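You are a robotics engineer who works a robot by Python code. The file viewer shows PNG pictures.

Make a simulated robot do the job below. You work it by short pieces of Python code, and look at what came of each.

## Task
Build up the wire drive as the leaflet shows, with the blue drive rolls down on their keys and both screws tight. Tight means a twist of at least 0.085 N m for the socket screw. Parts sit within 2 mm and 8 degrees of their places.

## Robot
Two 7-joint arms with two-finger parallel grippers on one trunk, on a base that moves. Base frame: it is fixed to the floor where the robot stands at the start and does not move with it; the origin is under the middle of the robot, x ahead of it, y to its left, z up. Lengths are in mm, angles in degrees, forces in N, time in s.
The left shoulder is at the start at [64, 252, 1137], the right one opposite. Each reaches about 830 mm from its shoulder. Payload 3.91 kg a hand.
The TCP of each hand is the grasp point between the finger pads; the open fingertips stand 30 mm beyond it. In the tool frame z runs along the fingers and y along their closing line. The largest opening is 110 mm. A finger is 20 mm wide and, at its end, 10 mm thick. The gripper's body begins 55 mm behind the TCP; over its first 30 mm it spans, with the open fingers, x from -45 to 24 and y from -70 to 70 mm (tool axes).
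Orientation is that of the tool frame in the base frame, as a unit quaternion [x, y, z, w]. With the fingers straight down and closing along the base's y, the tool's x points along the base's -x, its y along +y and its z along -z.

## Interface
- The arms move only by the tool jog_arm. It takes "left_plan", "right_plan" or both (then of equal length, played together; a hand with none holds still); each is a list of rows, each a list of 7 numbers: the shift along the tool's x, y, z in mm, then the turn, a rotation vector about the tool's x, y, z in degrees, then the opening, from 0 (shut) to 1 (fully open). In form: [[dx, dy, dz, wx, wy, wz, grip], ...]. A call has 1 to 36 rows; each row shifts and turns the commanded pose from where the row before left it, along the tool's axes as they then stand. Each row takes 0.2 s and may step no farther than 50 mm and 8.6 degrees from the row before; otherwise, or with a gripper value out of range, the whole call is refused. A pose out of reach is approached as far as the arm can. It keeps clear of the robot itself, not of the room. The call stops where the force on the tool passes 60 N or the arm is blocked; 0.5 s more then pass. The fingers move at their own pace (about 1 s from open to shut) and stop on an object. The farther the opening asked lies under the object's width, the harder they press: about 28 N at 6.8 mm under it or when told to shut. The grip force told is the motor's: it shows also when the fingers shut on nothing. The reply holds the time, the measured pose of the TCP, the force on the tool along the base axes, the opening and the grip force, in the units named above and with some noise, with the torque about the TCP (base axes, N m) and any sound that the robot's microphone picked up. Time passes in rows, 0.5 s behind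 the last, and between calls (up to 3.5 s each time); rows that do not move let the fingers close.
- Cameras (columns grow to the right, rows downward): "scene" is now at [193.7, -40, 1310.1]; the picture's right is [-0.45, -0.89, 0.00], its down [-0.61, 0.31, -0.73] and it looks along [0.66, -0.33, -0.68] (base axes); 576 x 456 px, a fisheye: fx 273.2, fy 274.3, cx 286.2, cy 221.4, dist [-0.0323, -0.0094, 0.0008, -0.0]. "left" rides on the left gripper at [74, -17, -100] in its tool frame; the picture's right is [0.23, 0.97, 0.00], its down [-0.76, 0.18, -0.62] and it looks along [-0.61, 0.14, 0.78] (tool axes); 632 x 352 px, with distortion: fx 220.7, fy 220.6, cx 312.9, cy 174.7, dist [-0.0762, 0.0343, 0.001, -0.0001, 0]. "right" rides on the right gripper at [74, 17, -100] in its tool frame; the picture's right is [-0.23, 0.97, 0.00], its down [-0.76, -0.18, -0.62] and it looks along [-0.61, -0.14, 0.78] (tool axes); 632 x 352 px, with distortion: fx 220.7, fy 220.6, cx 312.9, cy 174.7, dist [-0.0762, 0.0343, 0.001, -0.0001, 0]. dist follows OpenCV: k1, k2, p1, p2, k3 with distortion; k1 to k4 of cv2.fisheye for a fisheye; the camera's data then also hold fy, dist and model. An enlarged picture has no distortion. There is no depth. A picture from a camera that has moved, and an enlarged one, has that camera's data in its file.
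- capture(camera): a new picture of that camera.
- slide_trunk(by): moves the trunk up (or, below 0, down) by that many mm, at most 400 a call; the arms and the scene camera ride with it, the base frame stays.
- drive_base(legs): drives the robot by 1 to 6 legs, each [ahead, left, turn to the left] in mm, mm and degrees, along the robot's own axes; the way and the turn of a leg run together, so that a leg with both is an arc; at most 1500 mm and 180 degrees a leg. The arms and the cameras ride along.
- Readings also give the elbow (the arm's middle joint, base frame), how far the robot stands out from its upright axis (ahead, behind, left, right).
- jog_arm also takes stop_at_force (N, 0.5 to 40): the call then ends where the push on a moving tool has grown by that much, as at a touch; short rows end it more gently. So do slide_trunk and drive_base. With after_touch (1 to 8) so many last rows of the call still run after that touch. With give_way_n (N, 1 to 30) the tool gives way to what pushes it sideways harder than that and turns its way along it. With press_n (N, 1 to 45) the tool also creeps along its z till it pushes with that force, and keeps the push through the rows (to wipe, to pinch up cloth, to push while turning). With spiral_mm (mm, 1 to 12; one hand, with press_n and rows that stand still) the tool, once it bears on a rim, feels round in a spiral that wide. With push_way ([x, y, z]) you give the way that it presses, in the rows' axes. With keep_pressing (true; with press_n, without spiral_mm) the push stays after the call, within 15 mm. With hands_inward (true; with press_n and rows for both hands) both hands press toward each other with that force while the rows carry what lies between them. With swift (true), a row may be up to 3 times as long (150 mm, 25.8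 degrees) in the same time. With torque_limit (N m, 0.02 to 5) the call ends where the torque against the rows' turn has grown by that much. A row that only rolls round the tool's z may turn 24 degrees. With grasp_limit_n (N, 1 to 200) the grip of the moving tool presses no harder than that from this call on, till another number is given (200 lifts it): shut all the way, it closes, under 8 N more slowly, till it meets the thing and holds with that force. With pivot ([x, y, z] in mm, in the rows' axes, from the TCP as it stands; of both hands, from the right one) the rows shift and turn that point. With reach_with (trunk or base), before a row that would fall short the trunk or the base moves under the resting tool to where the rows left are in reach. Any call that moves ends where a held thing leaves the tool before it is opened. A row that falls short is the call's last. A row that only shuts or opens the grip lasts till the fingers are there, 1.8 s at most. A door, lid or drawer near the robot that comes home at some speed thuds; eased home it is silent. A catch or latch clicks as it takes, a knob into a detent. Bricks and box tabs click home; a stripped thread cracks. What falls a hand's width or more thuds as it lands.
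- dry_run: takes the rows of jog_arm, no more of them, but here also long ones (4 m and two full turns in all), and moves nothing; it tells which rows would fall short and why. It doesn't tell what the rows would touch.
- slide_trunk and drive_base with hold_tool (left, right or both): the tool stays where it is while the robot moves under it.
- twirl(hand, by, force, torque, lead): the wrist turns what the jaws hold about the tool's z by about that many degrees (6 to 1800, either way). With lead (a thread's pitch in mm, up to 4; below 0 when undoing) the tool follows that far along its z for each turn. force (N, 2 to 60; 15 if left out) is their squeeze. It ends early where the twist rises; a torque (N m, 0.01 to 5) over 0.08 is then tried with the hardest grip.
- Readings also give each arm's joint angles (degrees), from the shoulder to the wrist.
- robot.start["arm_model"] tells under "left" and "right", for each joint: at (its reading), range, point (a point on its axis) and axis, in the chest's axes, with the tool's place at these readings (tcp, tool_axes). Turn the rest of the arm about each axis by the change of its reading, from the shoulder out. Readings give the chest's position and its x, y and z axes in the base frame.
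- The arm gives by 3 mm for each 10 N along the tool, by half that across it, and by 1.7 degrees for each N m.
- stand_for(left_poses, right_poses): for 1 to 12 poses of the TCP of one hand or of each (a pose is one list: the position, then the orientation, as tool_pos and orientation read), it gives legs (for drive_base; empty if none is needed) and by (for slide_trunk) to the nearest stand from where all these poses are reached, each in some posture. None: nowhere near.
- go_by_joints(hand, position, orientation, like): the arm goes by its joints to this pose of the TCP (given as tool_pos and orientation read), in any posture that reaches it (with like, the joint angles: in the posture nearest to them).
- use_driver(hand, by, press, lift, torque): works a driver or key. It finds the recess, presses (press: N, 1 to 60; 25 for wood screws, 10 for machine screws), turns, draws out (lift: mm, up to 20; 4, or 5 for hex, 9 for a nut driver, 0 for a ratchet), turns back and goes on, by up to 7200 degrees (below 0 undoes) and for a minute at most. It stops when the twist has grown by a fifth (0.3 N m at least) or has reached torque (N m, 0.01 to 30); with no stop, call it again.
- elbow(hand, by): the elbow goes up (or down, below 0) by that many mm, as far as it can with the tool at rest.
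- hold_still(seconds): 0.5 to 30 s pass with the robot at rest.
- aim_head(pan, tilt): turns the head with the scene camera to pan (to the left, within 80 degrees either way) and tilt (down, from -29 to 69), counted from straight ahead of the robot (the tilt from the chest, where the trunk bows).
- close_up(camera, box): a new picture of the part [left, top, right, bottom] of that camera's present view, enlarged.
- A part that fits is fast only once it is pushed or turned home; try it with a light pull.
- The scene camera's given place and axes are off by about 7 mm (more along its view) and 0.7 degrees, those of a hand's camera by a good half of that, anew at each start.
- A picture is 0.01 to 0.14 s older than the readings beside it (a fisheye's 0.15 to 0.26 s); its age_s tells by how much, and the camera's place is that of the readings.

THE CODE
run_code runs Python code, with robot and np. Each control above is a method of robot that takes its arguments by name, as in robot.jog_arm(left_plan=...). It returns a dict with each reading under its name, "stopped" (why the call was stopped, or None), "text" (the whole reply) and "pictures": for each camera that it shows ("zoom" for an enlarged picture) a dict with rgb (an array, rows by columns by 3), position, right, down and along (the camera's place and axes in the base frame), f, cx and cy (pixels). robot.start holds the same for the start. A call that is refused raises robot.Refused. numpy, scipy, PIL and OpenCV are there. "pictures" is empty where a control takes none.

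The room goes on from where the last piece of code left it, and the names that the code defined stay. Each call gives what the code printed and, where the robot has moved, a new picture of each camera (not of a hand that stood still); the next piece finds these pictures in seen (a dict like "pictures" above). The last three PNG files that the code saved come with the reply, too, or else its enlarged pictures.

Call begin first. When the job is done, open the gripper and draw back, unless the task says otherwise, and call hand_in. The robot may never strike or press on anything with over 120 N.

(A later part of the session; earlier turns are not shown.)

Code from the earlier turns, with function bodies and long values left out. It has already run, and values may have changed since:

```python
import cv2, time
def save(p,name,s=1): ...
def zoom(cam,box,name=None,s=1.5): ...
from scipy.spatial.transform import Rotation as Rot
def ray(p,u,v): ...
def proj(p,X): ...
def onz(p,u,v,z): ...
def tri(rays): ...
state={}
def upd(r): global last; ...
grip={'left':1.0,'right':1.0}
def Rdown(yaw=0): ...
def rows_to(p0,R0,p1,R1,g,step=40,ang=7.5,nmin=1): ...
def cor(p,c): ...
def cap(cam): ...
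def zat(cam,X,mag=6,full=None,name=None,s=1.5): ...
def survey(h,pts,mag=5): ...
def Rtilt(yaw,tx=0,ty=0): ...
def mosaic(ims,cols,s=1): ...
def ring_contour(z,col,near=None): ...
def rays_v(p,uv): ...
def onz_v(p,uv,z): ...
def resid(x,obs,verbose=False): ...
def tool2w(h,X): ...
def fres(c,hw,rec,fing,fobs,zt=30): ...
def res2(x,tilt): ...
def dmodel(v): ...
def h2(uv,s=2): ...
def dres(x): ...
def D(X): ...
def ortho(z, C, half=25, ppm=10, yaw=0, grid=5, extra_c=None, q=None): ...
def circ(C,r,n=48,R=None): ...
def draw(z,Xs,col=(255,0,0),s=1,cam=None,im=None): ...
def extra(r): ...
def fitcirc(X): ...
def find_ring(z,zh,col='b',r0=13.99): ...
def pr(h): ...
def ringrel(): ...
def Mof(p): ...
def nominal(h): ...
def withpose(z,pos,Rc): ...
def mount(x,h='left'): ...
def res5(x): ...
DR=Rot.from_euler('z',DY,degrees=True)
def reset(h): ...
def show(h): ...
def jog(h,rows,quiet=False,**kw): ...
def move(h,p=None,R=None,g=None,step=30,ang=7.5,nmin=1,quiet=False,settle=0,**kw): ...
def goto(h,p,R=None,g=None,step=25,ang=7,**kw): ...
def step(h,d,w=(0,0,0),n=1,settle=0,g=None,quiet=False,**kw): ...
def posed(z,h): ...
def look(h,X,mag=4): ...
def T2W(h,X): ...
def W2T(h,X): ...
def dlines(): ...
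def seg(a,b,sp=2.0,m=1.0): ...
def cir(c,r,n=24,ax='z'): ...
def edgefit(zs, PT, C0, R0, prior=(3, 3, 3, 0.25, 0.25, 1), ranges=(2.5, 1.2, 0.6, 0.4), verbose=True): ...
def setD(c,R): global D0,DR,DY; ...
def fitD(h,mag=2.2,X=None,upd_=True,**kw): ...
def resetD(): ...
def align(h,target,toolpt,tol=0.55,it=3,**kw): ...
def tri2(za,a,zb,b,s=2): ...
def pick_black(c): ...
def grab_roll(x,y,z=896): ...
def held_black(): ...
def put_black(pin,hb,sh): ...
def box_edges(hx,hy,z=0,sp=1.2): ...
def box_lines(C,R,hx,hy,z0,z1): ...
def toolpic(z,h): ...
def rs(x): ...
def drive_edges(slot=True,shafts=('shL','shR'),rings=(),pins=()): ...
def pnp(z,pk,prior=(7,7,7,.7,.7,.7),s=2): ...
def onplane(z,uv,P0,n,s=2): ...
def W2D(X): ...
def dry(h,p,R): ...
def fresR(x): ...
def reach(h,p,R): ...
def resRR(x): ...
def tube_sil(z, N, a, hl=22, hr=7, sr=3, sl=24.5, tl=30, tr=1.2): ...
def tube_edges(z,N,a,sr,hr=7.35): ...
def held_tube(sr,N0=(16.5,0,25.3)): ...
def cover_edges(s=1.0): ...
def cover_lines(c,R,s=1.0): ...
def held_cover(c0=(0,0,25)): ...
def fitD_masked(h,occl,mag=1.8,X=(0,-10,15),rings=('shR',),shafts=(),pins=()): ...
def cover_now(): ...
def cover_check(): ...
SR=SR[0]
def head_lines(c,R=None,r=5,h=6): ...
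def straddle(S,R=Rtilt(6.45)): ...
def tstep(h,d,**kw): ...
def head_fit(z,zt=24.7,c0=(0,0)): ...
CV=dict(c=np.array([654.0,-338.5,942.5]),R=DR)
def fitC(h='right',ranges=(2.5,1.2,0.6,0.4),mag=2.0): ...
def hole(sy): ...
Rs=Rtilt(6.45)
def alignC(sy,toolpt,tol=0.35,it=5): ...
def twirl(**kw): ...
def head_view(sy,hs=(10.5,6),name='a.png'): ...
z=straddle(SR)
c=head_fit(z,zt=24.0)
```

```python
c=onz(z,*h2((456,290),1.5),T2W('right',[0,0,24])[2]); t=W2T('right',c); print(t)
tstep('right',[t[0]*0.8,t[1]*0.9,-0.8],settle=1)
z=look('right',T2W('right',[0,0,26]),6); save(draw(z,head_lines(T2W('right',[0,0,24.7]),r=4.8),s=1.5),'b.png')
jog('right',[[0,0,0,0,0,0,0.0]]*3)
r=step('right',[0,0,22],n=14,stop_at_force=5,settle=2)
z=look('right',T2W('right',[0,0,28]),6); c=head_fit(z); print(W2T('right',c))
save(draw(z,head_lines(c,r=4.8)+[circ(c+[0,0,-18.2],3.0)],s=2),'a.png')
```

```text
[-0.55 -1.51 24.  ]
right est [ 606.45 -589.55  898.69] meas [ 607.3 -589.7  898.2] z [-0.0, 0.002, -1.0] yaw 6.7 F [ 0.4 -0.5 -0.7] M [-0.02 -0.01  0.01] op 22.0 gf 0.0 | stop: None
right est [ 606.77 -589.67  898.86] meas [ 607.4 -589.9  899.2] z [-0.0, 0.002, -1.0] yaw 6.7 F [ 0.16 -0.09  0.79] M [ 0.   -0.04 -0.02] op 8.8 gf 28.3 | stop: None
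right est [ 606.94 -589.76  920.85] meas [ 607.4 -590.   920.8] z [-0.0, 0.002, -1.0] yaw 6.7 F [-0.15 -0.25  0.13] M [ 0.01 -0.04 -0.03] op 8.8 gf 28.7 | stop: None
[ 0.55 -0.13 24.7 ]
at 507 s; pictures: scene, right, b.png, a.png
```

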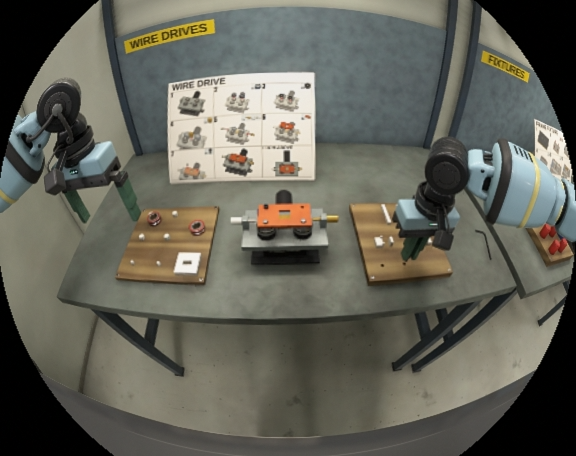

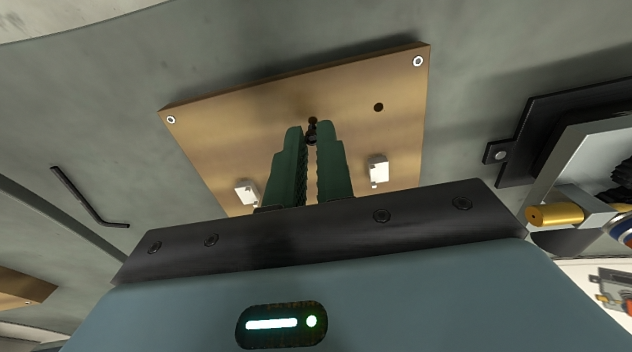

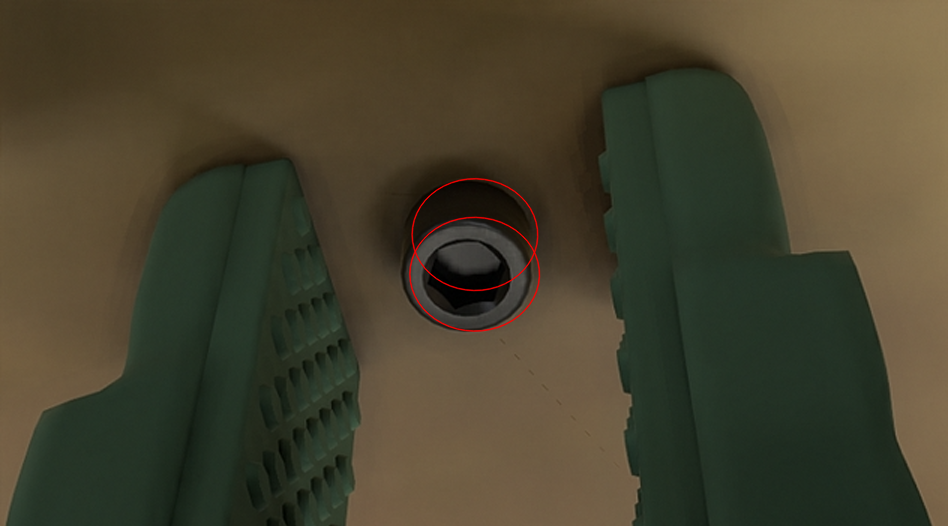

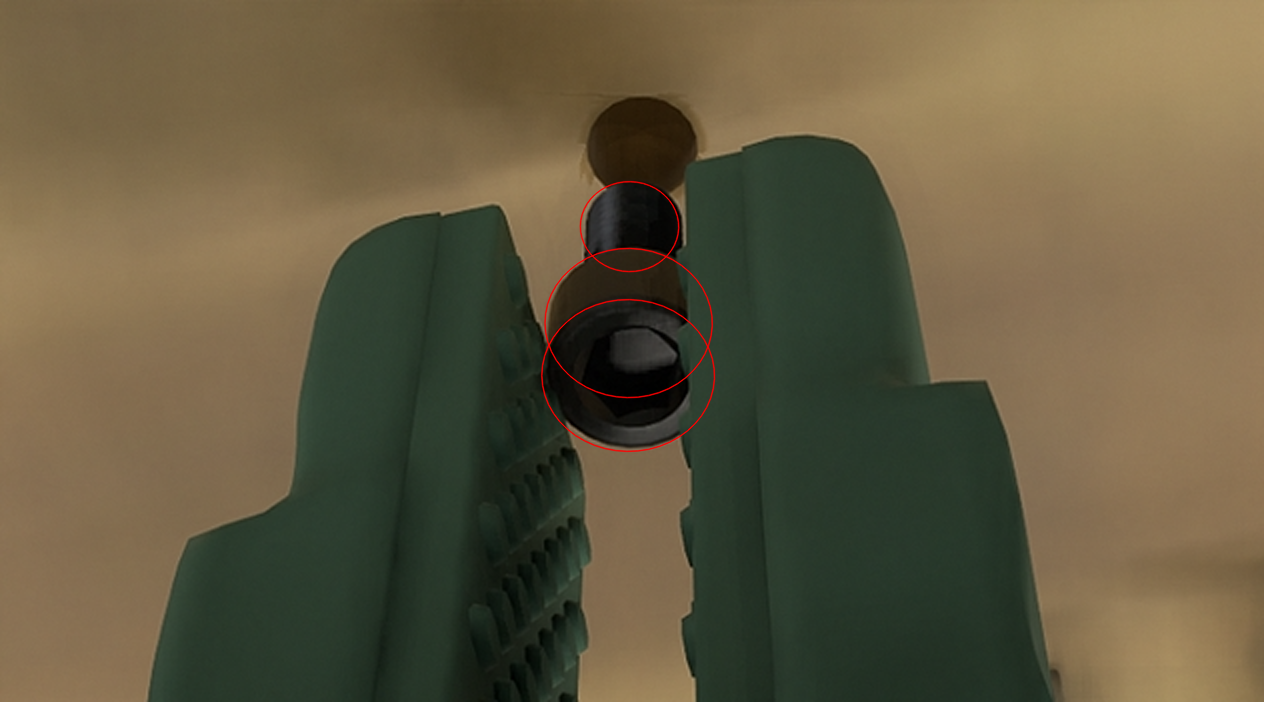

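```python
stip=np.array([0.35,0.1,43.8])
CV['c']=np.array([653.5,-338.7,942.0])
move('right',[607,-589,1020],quiet=True)
P=hole(-1)+[0,0,12]-Rs.apply(stip)
assert reach('right',[P[0],P[1],1020],Rs); move('right',[P[0],P[1],1020],Rs,quiet=True)
goto('right',P,Rs); print(state['right']['q'])
alignC(-1,stip+[0,0,2.5])
z=look('right',hole(-1),6); save(draw(z,[circ(hole(-1),3.35),circ(T2W('right',stip-[0,0,0.6]),3.0)],s=2),'a.png')
save(look('scene',hole(-1),14),'b.png',1.5)
```

```text
right est [ 676.04 -371.78  998.04] meas [ 675.4 -372.5  997.6] z [0.001, -0.001, -1.0] yaw 6.4 F [-0.5  0.1 -0.3] M [ 0.02  0.03 -0.02] op 8.8 gf 27.8 | stop: None
[124.1, 7.3, -94.2, 63.2, 97.9, -90.6, 54.7]
fit [-0.43  0.    1.7   0.21  0.21  0.05] n 210 med 0.045
  err [-0.14  0.37 -7.8 ]
fit [ 0.13  0.27 -0.86  0.12 -8.82 -0.16] n 173 med 0.079
  err [-0.33  0.61  2.63]
fit [-0.02 -0.24  0.72 -0.05 -0.9  -0.02] n 171 med 0.068
  err [-0.37 -0.18  2.04]
fit [-0.1   0.17  0.85 -0.01 -0.05  0.01] n 171 med 0.058
  err [-0.37 -0.12  1.59]
fit [ 0.21 -0.18 -0.28 -0.04 -0.38 -0.02] n 167 med 0.054
  err [-0.02 -0.24  0.66]
at 514 s; pictures: scene, right, a.png, b.png
```

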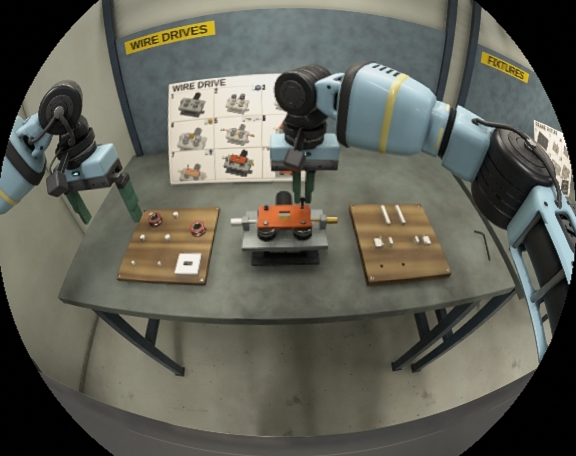

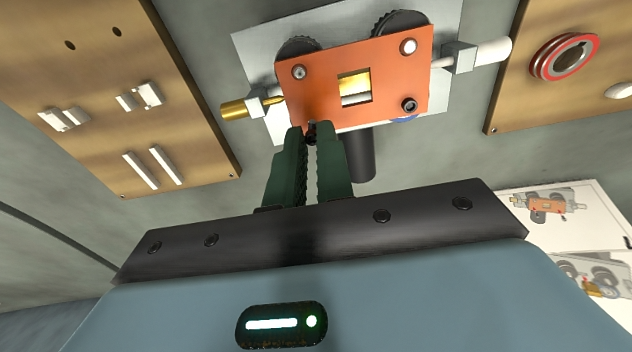

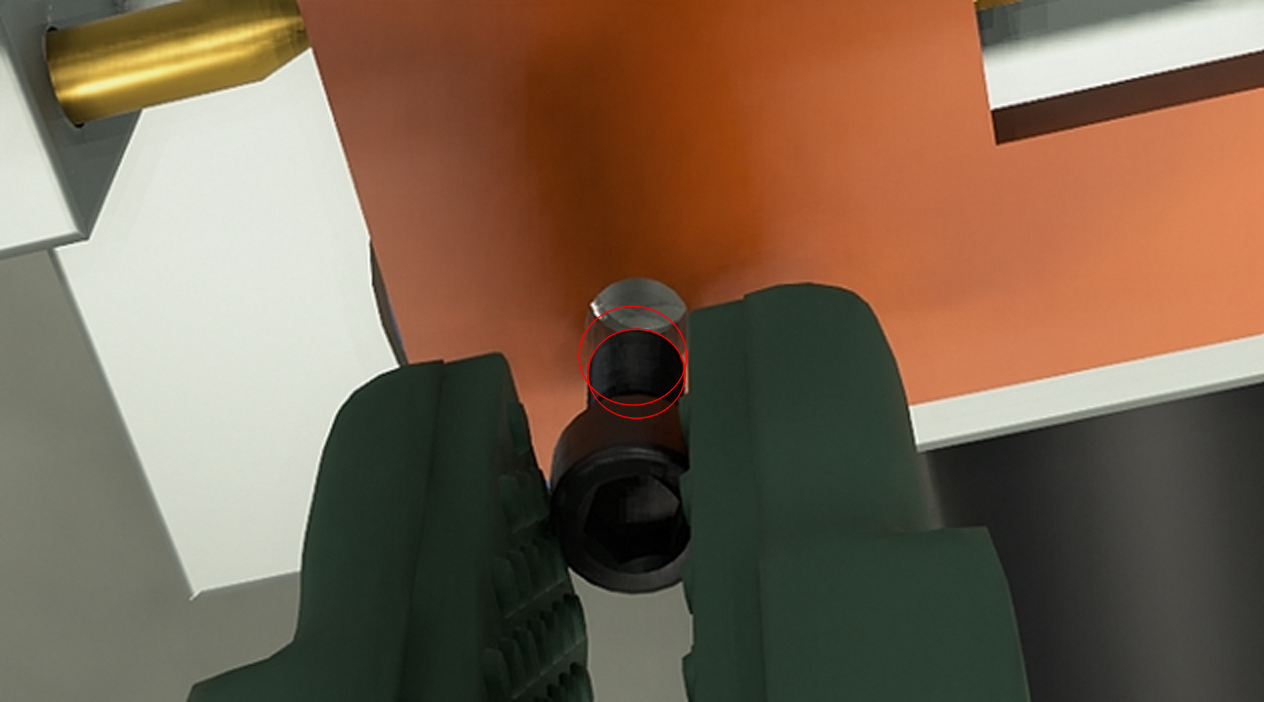

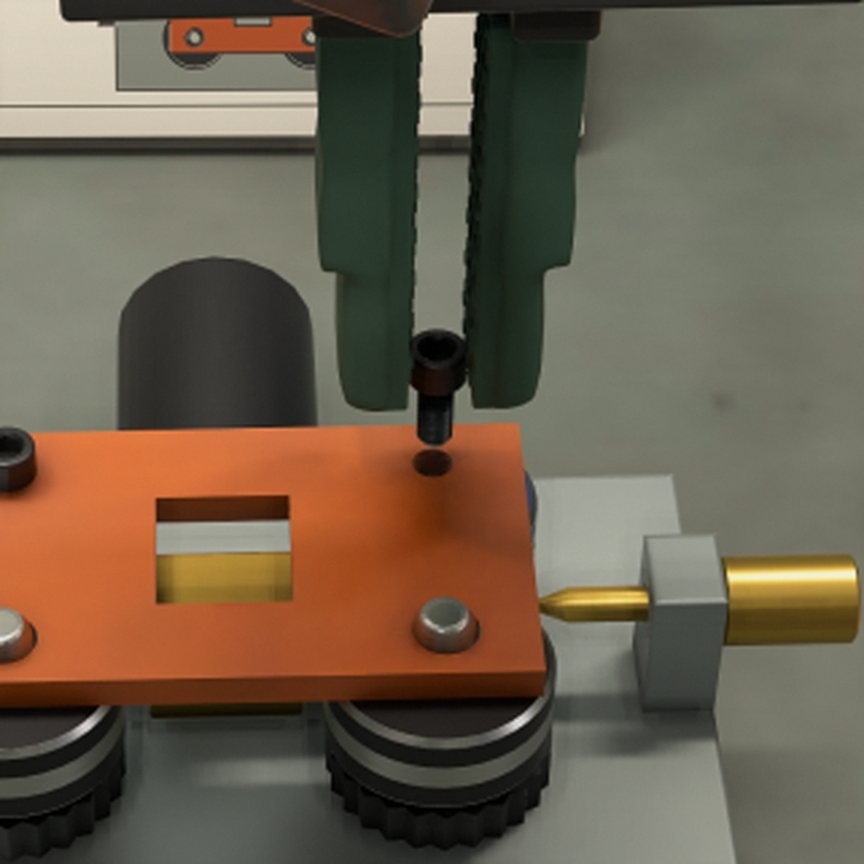

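```python
RC0=Rot.from_euler('z',6.45,degrees=True)*Rot.from_euler('y',-1.0,degrees=True)
def fitC(h='right',ranges=(2.0,1.0,0.6,0.4),mag=2.0):
    z=look(h,CV['c']+[8,0,0],mag)
    P,T=cover_edges(); uv=proj(z,CV['c']+RC0.apply(P)); keep=np.ones(len(P),bool); o=state[h]['op']/2
    occl=[np.array([T2W(h,[x,sg*y,zz]) for x in (-11,11) for y,zz in ((0 if o<7 else o,-30),(o+17,-30),(0 if o<7 else o,31),(o+11,31))]) for sg in (1,-1)]
    occl+=[circ(CV['c']+RC0.apply([18.7,35*sy,zz]),5.5) for sy in (1,-1) for zz in (0,4,8)]+[circ(CV['c']+RC0.apply([-18.7,35*sy,2]),4.5) for sy in (1,-1)]
    for poly in occl:
        hull=cv2.convexHull(proj(z,poly).astype(np.float32))
        keep&=np.array([cv2.pointPolygonTest(hull,(float(u),float(v)),True)<-2 for u,v in uv])
    c,R=edgefit(z,(P[keep],T[keep]),CV['c'],RC0,prior=(3,3,3,.15,.15,.5),ranges=ranges); CV['c']=c; CV['R']=R
    return z
z=fitC(); z=fitC(); save(draw(z,cover_lines(CV['c'],CV['R']),s=2),'c.png'); print(W2T('right',hole(-1)))
alignC(-1,stip+[0,0,2.5])
z=look('right',hole(-1),6); save(draw(z,[circ(hole(-1),3.35),circ(T2W('right',stip-[0,0,0.6]),3.0)],s=2),'a.png')
save(look('scene',hole(-1),14),'b.png',1.5)
```

```text
fit [-0.01  0.09 -1.53  0.29 -0.38 -0.05] n 180 med 0.052
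fit [-0.01 -0.04  0.04  0.26 -0.27 -0.07] n 181 med 0.045
[-0.04 -0.08 51.02]
fit [ 0.03  0.01 -0.08  0.36 -0.39 -0.04] n 182 med 0.046
  err [ 0.46 -0.13 -4.81]
fit [ 0.09 -0.15 -0.52  0.19 -0.25 -0.08] n 181 med 0.021
  err [ 0.24 -0.05 -0.55]
at 514 s; pictures: scene, right, c.png, a.png, b.png
```

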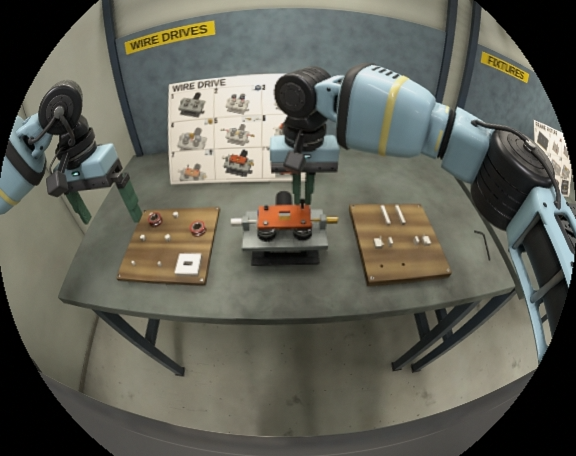

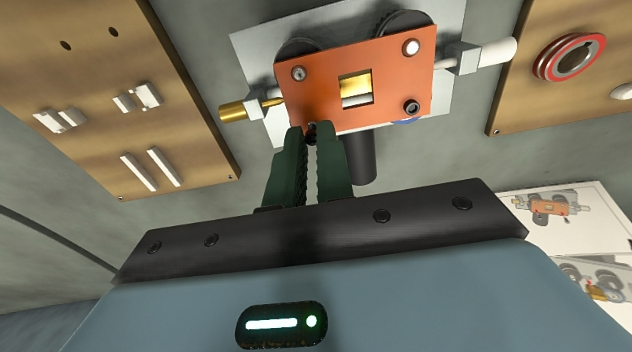

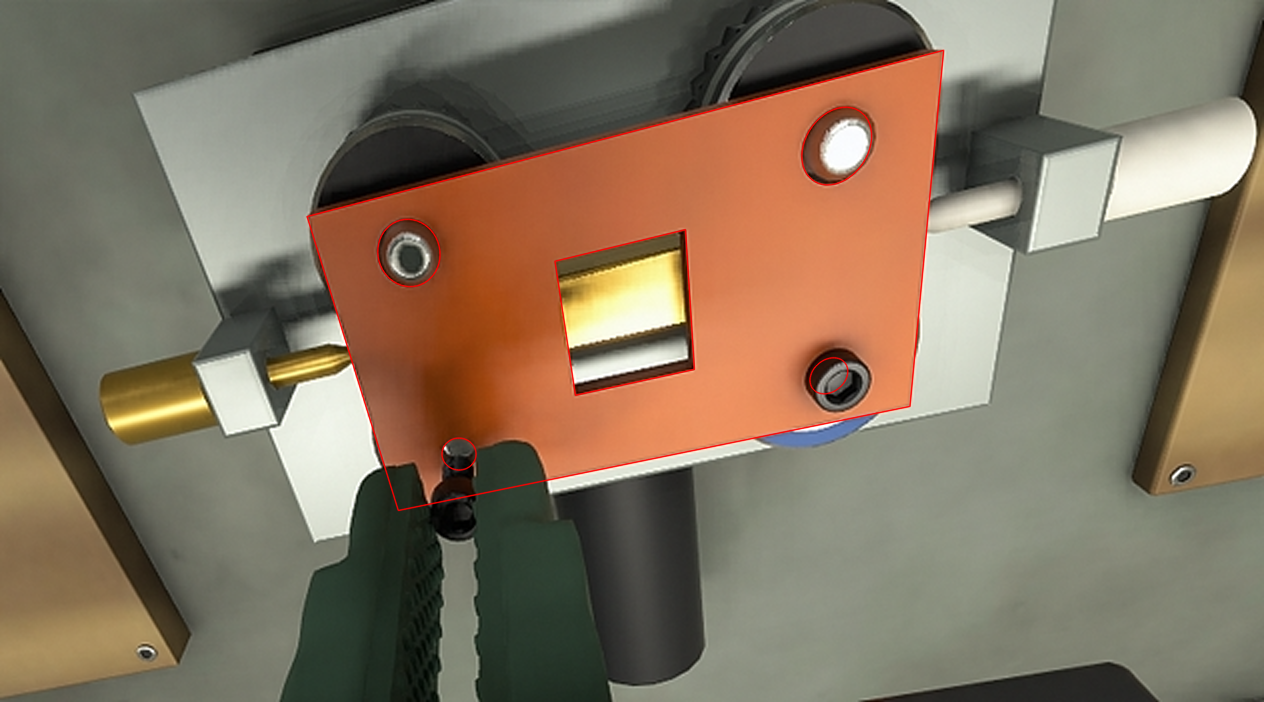

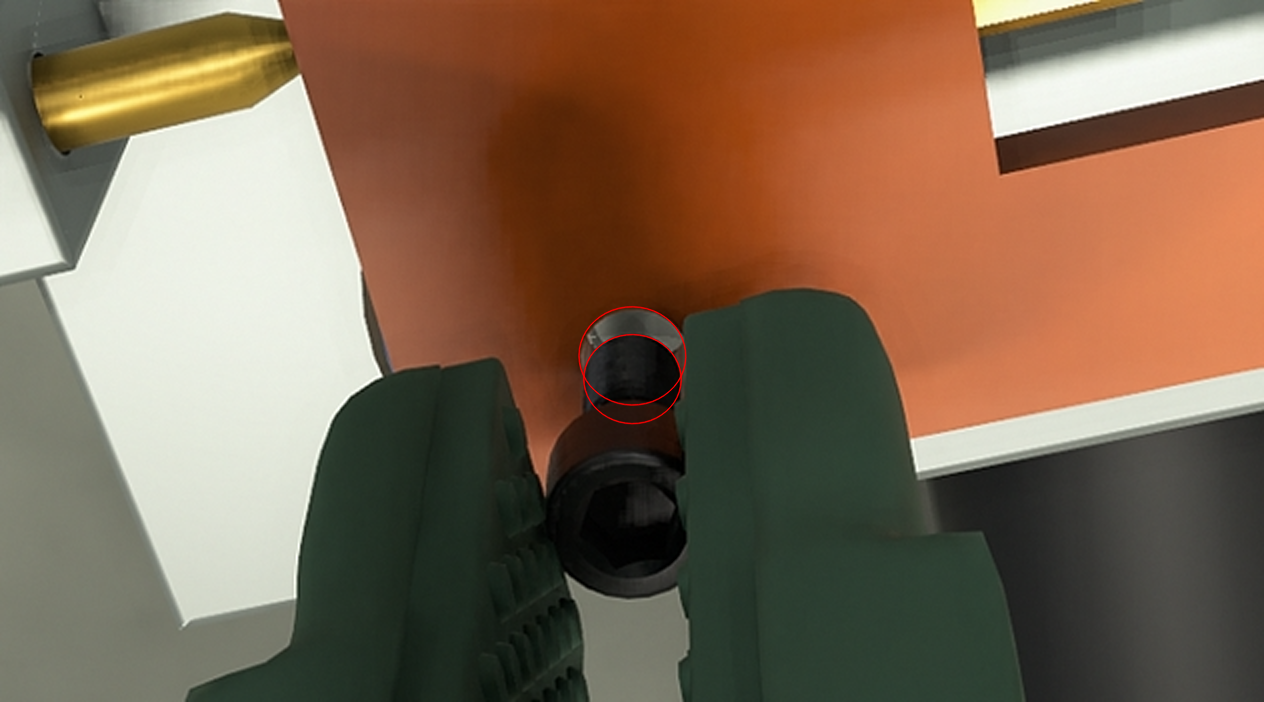

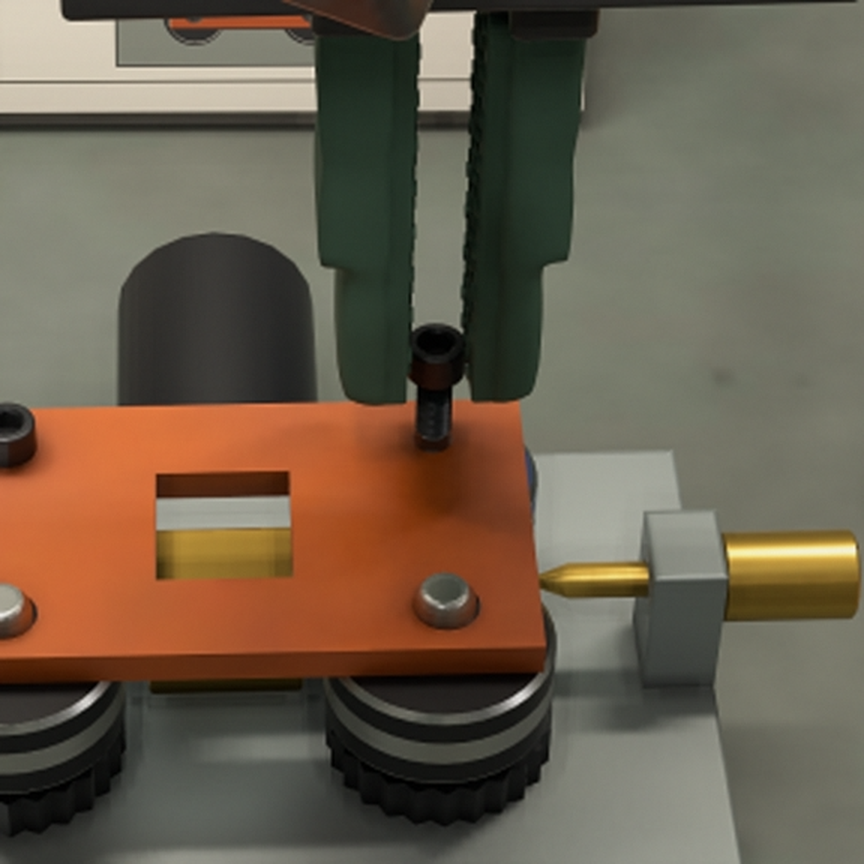

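```python
r=step('right',[0,0,-14],n=20,stop_at_force=3,settle=2)
z=fitC(); print('hole in tool',W2T('right',hole(-1)))
save(look('right',hole(-1),6),'a.png',1.5)
save(look('scene',hole(-1),14),'b.png',1.5)
```

```text
right est [ 675.3 -371.7  978.4] meas [ 675.3 -371.7  978.4] z [0.0, -0.004, -1.0] yaw 6.3 F [ 0.2 -0.5 -0.6] M [ 0.04 -0.05 -0.01] op 8.8 gf 27.8 | stop: stopped in row 17 (right hand): the force on the tool changed by as much as was asked; the commanded pose now lies on the row's line, as far along as the tool got
    ["stopped in row 17 (right hand): the force on the tool changed by as much as was asked; the commanded pose now lies on the row's line, as far along as the tool got"]
fit [-0.5  -0.85  0.23  0.08 -0.27 -0.1 ] n 177 med 0.016
hole in tool [ 0.01 -0.5  35.73]
at 518 s; pictures: scene, right, a.png, b.png
```

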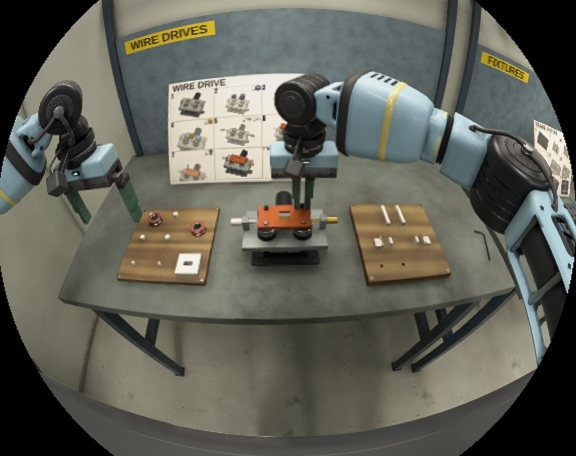

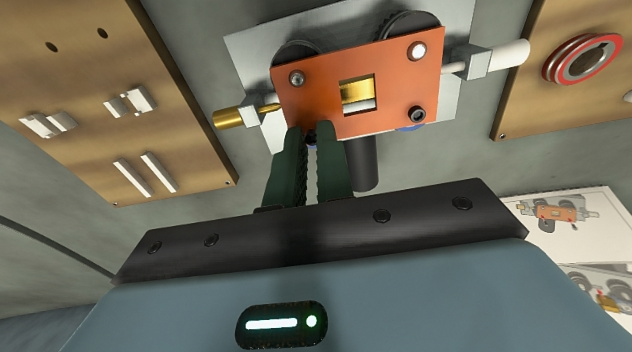

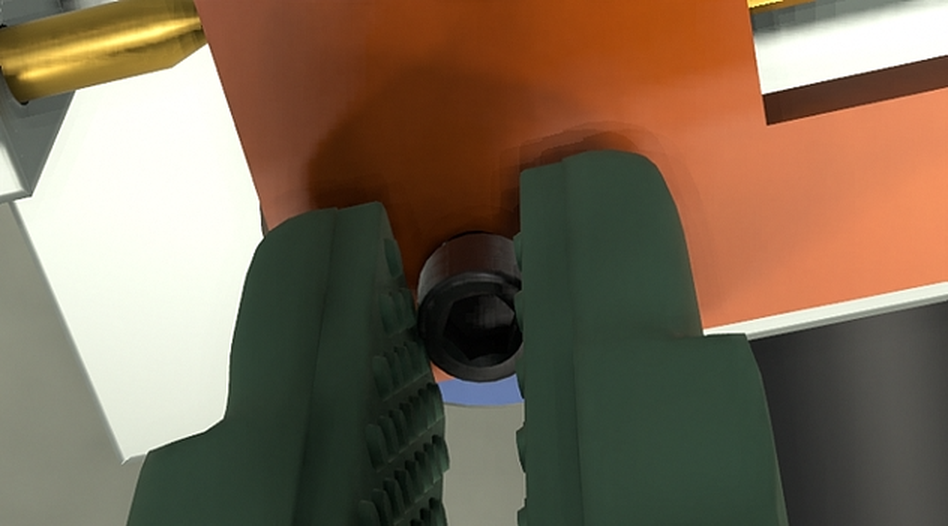

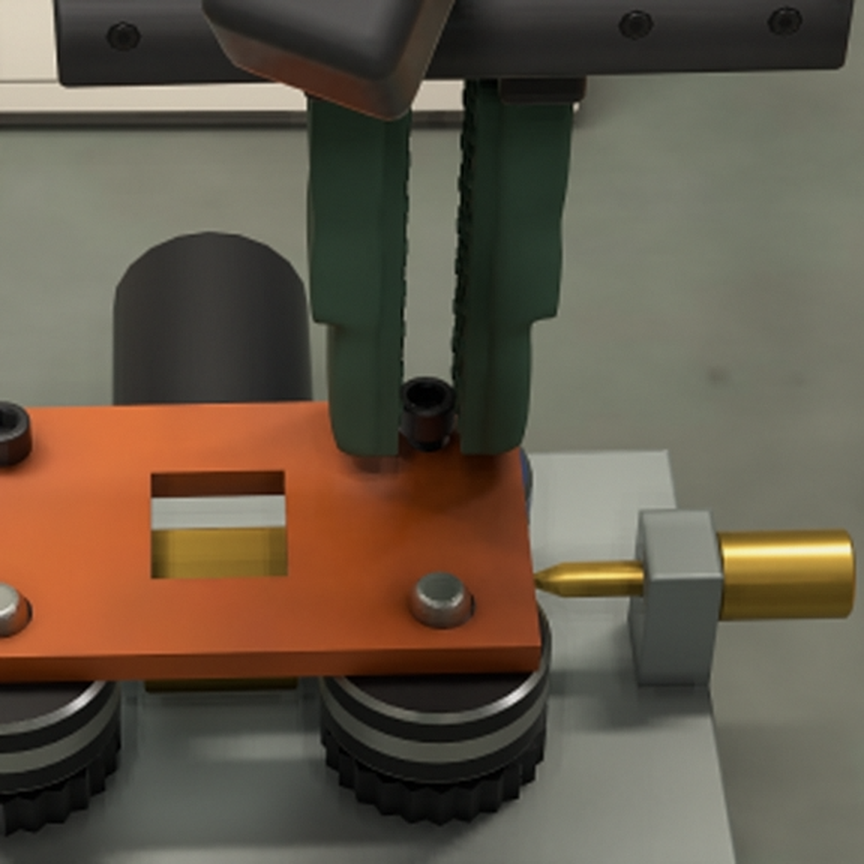

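```python
r=twirl(by=720,force=15,lead=1.0)
z=fitC(); print('hole in tool',W2T('right',hole(-1)))
head_view(-1)
save(look('scene',hole(-1),14),'b.png',1.5)
```

```text
right est [ 676.7 -371.7  974.6] meas [ 676.7 -371.7  974.6] z [-0.003, -0.014, -1.0] yaw -54.9 F [ 0.07  0.21 -0.15] M [0.02 0.05 0.  ] op 16.9 gf 0.0 | stop: None
['fingers rolled: 720.0', 'strokes: 8']
fit [ 0.73  0.22 -1.2   0.17 -0.47 -0.16] n 141 med 0.039
hole in tool [ 0.34 -0.44 33.1 ]
at 570 s; pictures: scene, right, a.png, b.png
```

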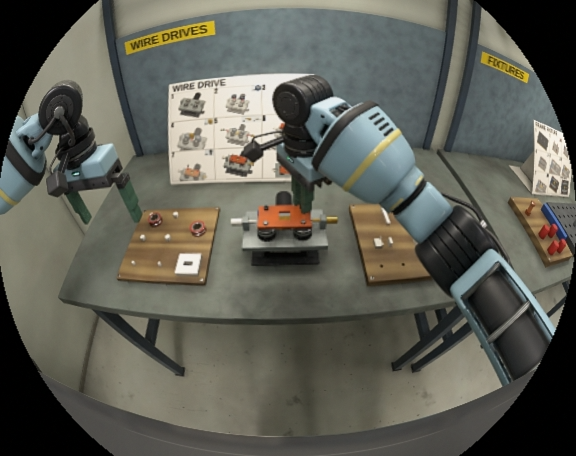

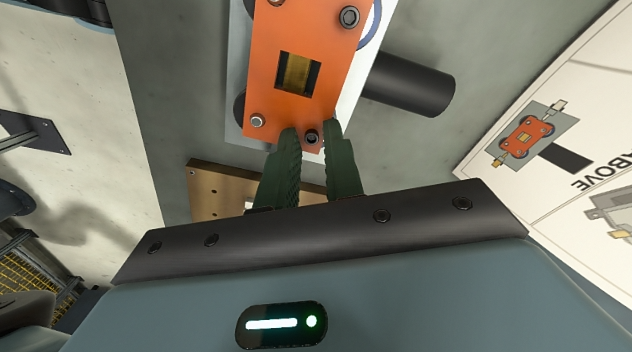

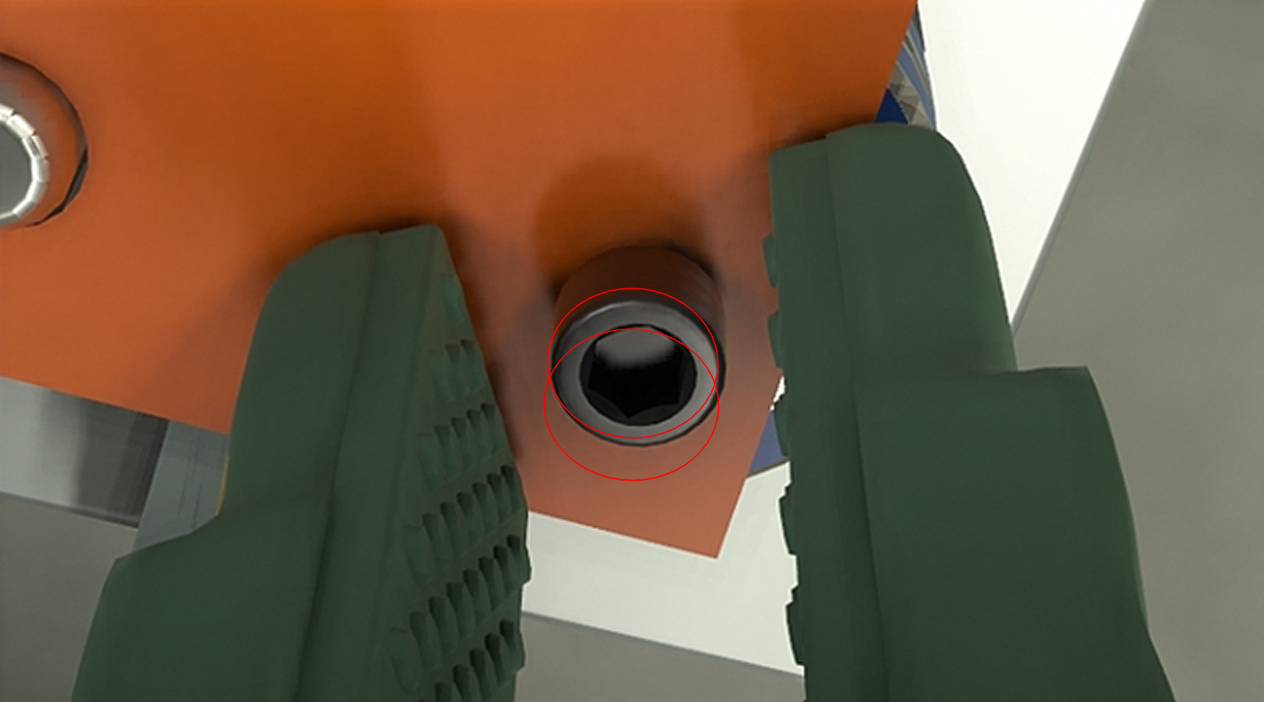

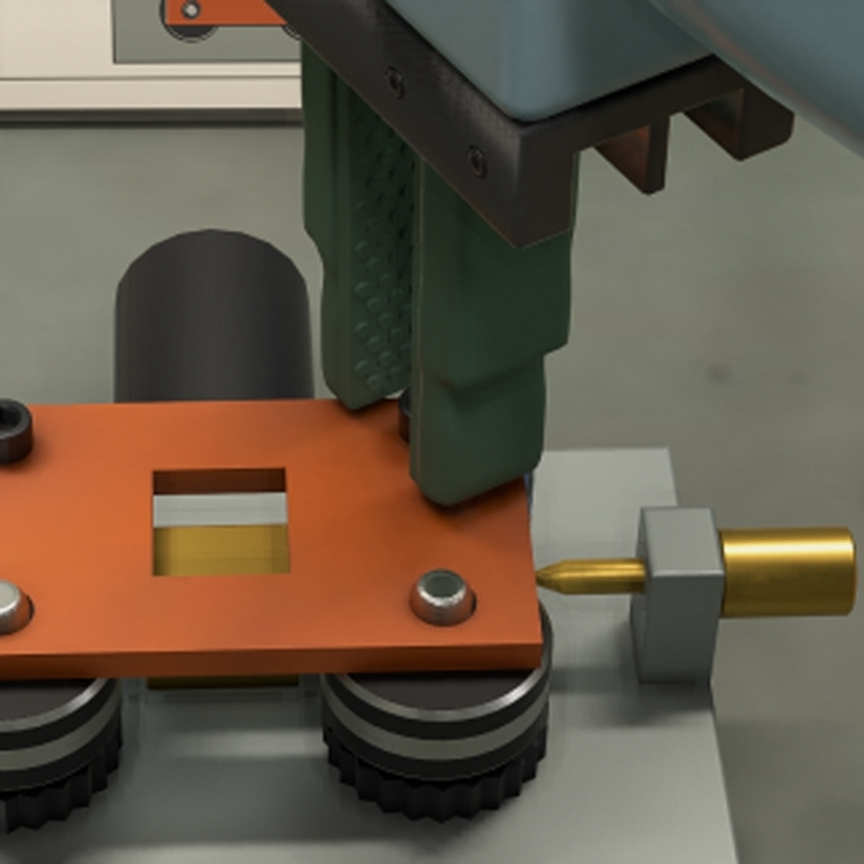

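```python
def over_screw(sy,gap=3.3,R=Rs):
    move('right',hole(sy)+[0,0,30+gap+1],R,g=0.17,step=10,ang=8,quiet=True,settle=1)
    for i in range(3):
        z=fitC(); e=hole(sy)+DR.apply([0,0.4,0])-T2W('right',[0,0,30+gap]); print('  err',e)
        if np.linalg.norm(e[:2])<0.5 and abs(e[2])<0.6: break
        step('right',e*0.7,settle=1,quiet=True)
over_screw(-1)
r=twirl(by=1080,force=15,lead=1.0,torque=0.12)
print(r['text'])
z=fitC(); print('hole in tool',W2T('right',hole(-1)))
head_view(-1)
save(look('scene',hole(-1),14),'b.png',1.5)
```

```text
fit [-0.79  0.94  0.84  0.08 -0.27  0.5 ] n 178 med 0.029
  err [-0.31  1.39 -0.43]
fit [ 0.34  0.43 -0.23  0.05 -0.26 -0.07] n 176 med 0.015
  err [-0.29  0.87 -0.49]
fit [-0.13 -0.14 -0.55  0.19 -0.25  0.01] n 172 med 0.021
  err [ 0.17 -0.02 -0.77]
right est [ 679.3 -369.8  973.5] meas [ 679.3 -369.8  973.5] z [-0.004, -0.0, -1.0] yaw -120.3 F [-0.82 -0.13  1.82] M [ 0.   -0.03  0.02] op 16.8 gf 0.2 | stop: None
['fingers rolled: 497.0', 'strokes: 11']
time: 636.5
left_tool_pos: [533.5, -50.0, 1061.0]
left_orientation: [-0.057, 0.998, -0.001, 0.001]
left_force: [0.5, -0.2, -0.7]
left_mean force: [-0.02, -0.2, 0.03]
left_moment: [0.02, 0.01, 0.02]
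left_opening: 109.5
left_grip_force: 0.0
left_joint angles: [122.8, 56.7, -79.0, 105.7, -82.1, 104.5, -128.5]
left_elbow: [302.6, 137.7, 1168.2]
right_tool_pos: [679.3, -369.8, 973.5]
right_orientation: [0.867, 0.498, -0.002, -0.001]
right_force: [0.2, 0.4, 3.7]
right_mean force: [-0.82, -0.13, 1.82]
right_moment: [0.0, -0.03, 0.02]
right_opening: 16.8
right_grip_force: 0.2
right_joint angles: [97.4, -1.9, -46.8, 61.9, 49.0, -115.3, 172.4]
right_elbow: [487.9, -579.1, 1049.3]
trunk travel left (down, up): [-404.0, 111.0]
robot x, y, heading: [80.5, -401.9, 5.4]
stands out: [679.0, 290.0, 586.0, 317.0]
chest position: [128.4, -394.7, 1148.9]
chest axes: [[0.891, 0.0847, -0.4461], [-0.0946, 0.9955, 0.0], [0.4441, 0.0422, 0.895]]
head pan, tilt: [0.1, 45.0]
fingers rolled: 497.0
strokes: 11
fit [ 0.89  0.02  1.42 -0.04  0.79  0.64] n 154 med 0.027
hole in tool [-1.84 -1.63 30.91]
at 637 s; pictures: scene, right, a.png, b.png
```

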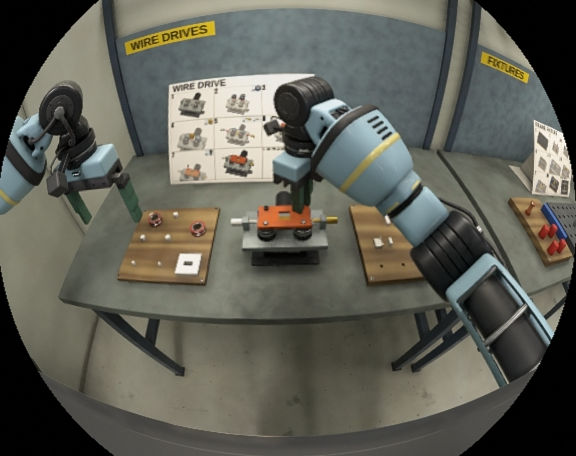

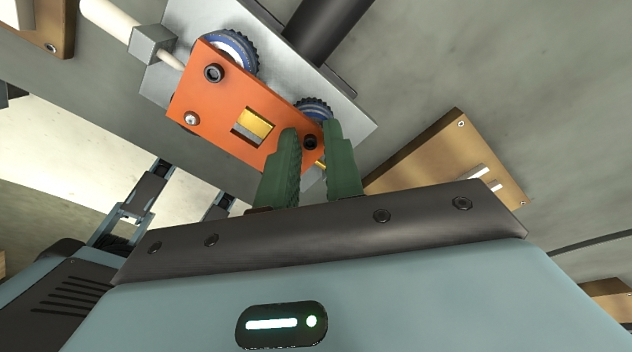

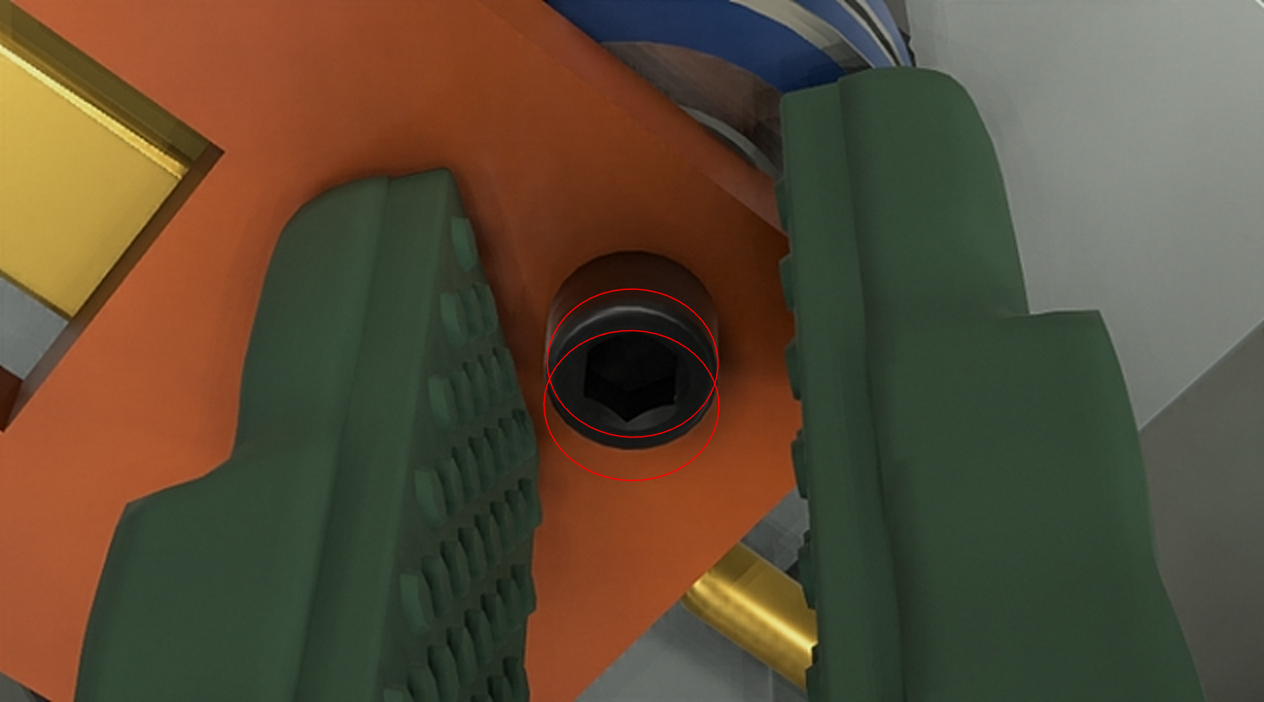

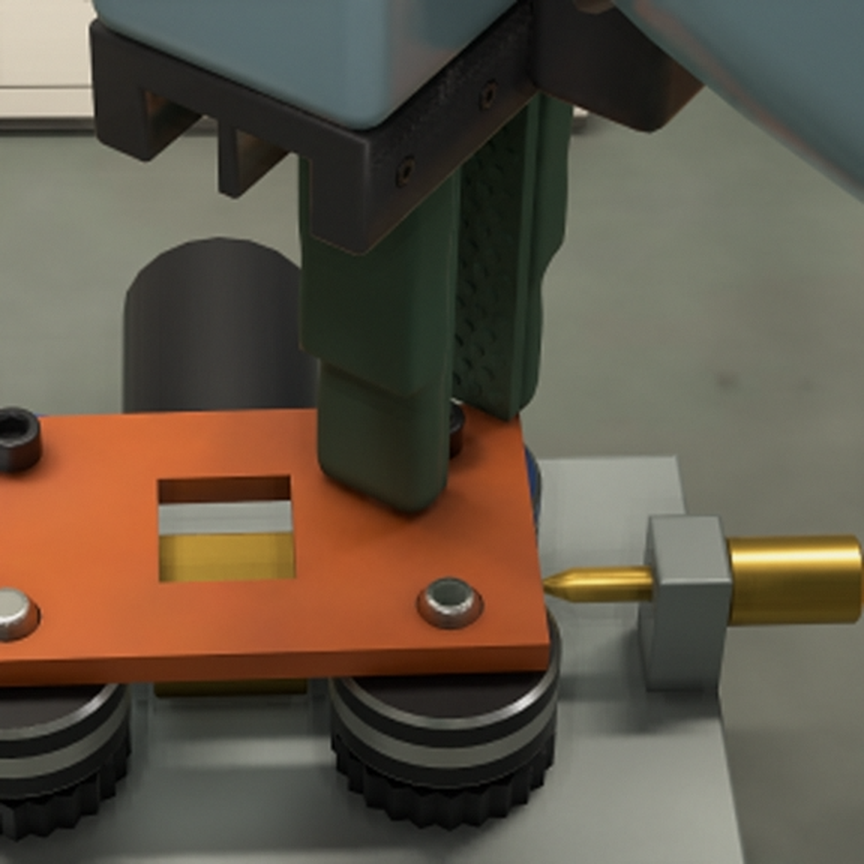

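```python
step('right',[0,0,3],quiet=True,g=0.17)
RC0=Rot.from_euler('z',6.6,degrees=True)*Rot.from_euler('y',-0.2,degrees=True)
move('right',hole(-1)+[0,0,35],Rtilt(-60),g=0.17,step=10,ang=8,quiet=True)
r=upd(robot.elbow(hand='right',by=80)); reset('right'); print(state['right']['q'],state['right']['el'])
def over_screw(sy,gap=2.0,R=Rs):
    move('right',hole(sy)+[0,0,30+gap+1.5],R,g=0.17,step=10,ang=8,quiet=True,settle=1)
    for i in range(4):
        z=fitC(); e=hole(sy)-T2W('right',[0,0,30+gap]); print('  err',e)
        if np.linalg.norm(e[:2])<0.5 and abs(e[2])<0.6: break
        step('right',e*0.7,settle=1,quiet=True)
over_screw(-1)
def meanM(n=10):
    Ms=[];Fs=[]
    for i in range(n):
        r=upd(robot.hold_still(seconds=0.5)); Ms.append(r['right_moment']); Fs.append(r['right_mean force'])
    return np.round(np.mean(Ms,0),3).tolist(),np.round(np.mean(Fs,0),1).tolist()
print('free',meanM(12))
z0=head_view(-1)
```

```text
[122.4, 7.4, -96.1, 63.7, 98.0, -88.0, 121.3] [501.9, -624.6, 1172.8]
fit [ 0.81  0.88  0.64  0.33 -1.19 -0.14] n 173 med 0.016
  err [ 0.15  0.36 -0.23]
free ([0.01, -0.003, -0.001], [0.0, 0.1, 0.1])
at 649 s; pictures: scene, right, a.png
```

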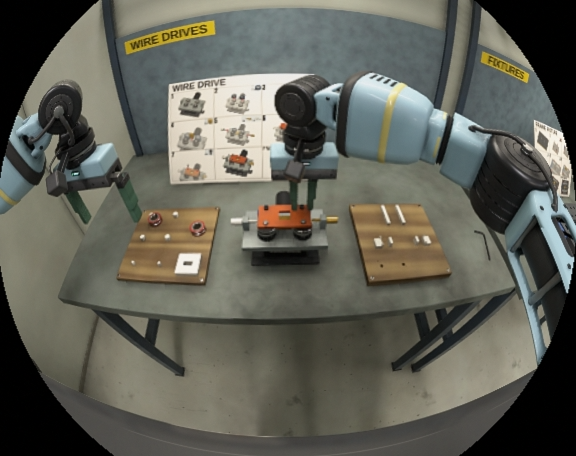

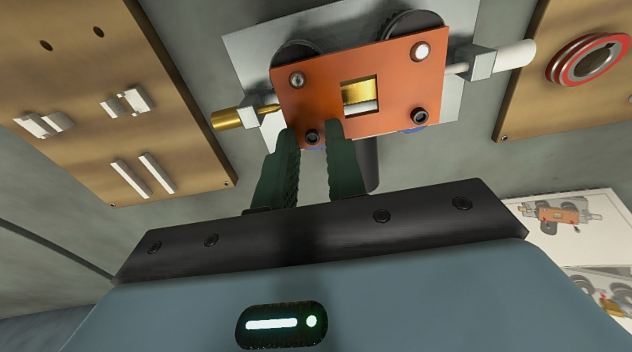

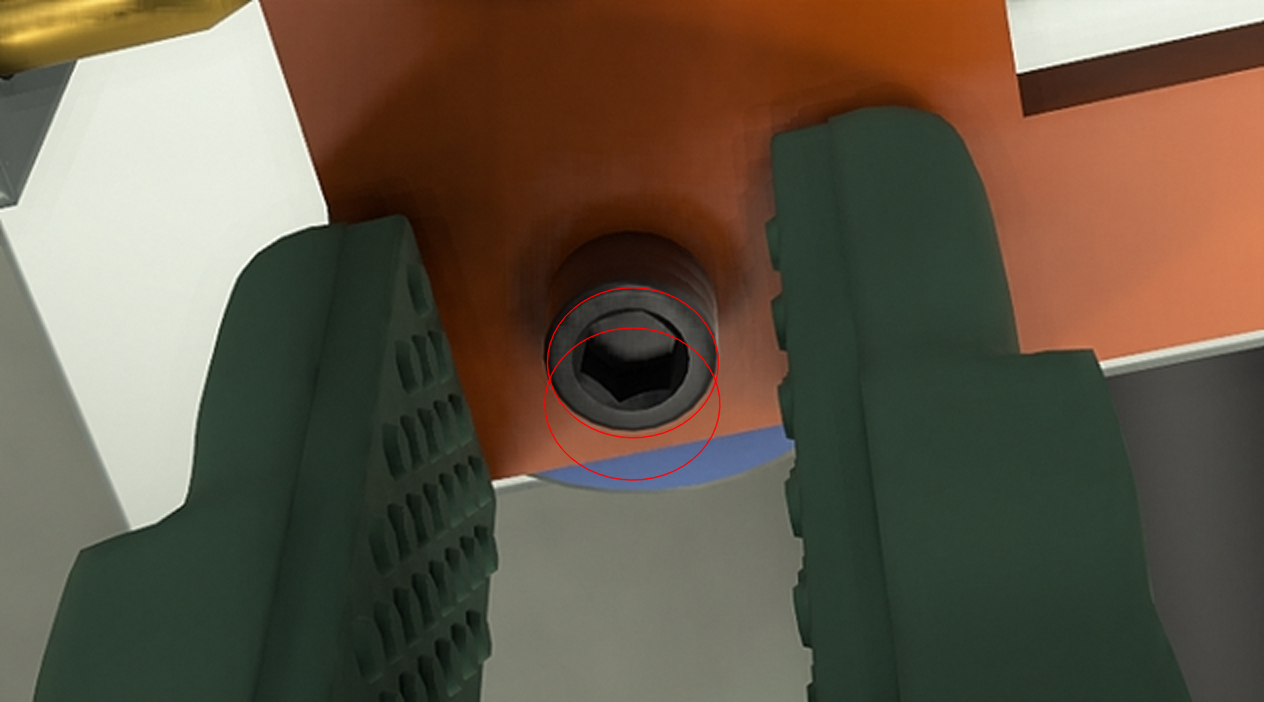

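```python
RC0=Rot.from_euler('z',6.45,degrees=True)*Rot.from_euler('y',-1.2,degrees=True)
jog('right',[[0,0,0,0,0,0,0.0]]*3)
print('gripped',meanM(6))
for i in range(8):
    r=jog('right',[[0,0,0.014,0,0,5,0.0]]*2,quiet=True)
    M,F=meanM(4); print((i+1)*10,M,F,state['right']['gf'],state['right']['op'])
    if abs(M[2])>0.13: break
z1=head_view(-1,hs=(6,))
```

```text
right est [ 677.04 -369.93  975.67] meas [ 677.  -369.5  975.5] z [0.002, -0.004, -1.0] yaw 6.5 F [0.   0.28 0.29] M [-0.01  0.01  0.  ] op 8.6 gf 27.8 | stop: None
gripped ([0.025, -0.007, -0.007], [-0.0, 1.1, -0.1])
10 [-0.01, -0.02, -0.025] [-0.1, 0.1, 0.1] 28.2 8.6
20 [-0.018, 0.008, -0.002] [0.0, 0.1, 0.0] 28.2 8.6
30 [0.015, 0.005, -0.008] [-0.2, -0.1, 0.0] 27.7 8.6
40 [-0.032, -0.015, -0.015] [0.0, -0.1, -0.1] 27.7 8.6
50 [0.0, 0.005, 0.002] [0.4, 0.3, 0.1] 28.2 8.5
60 [-0.01, 0.02, -0.01] [-0.2, 0.2, -0.0] 27.9 8.5
70 [0.008, 0.002, -0.003] [-0.1, -0.2, -0.2] 28.4 8.5
80 [-0.005, -0.05, -0.015] [2.6, 0.6, -0.1] 28.0 8.5
at 676 s; pictures: scene, right, a.png
```

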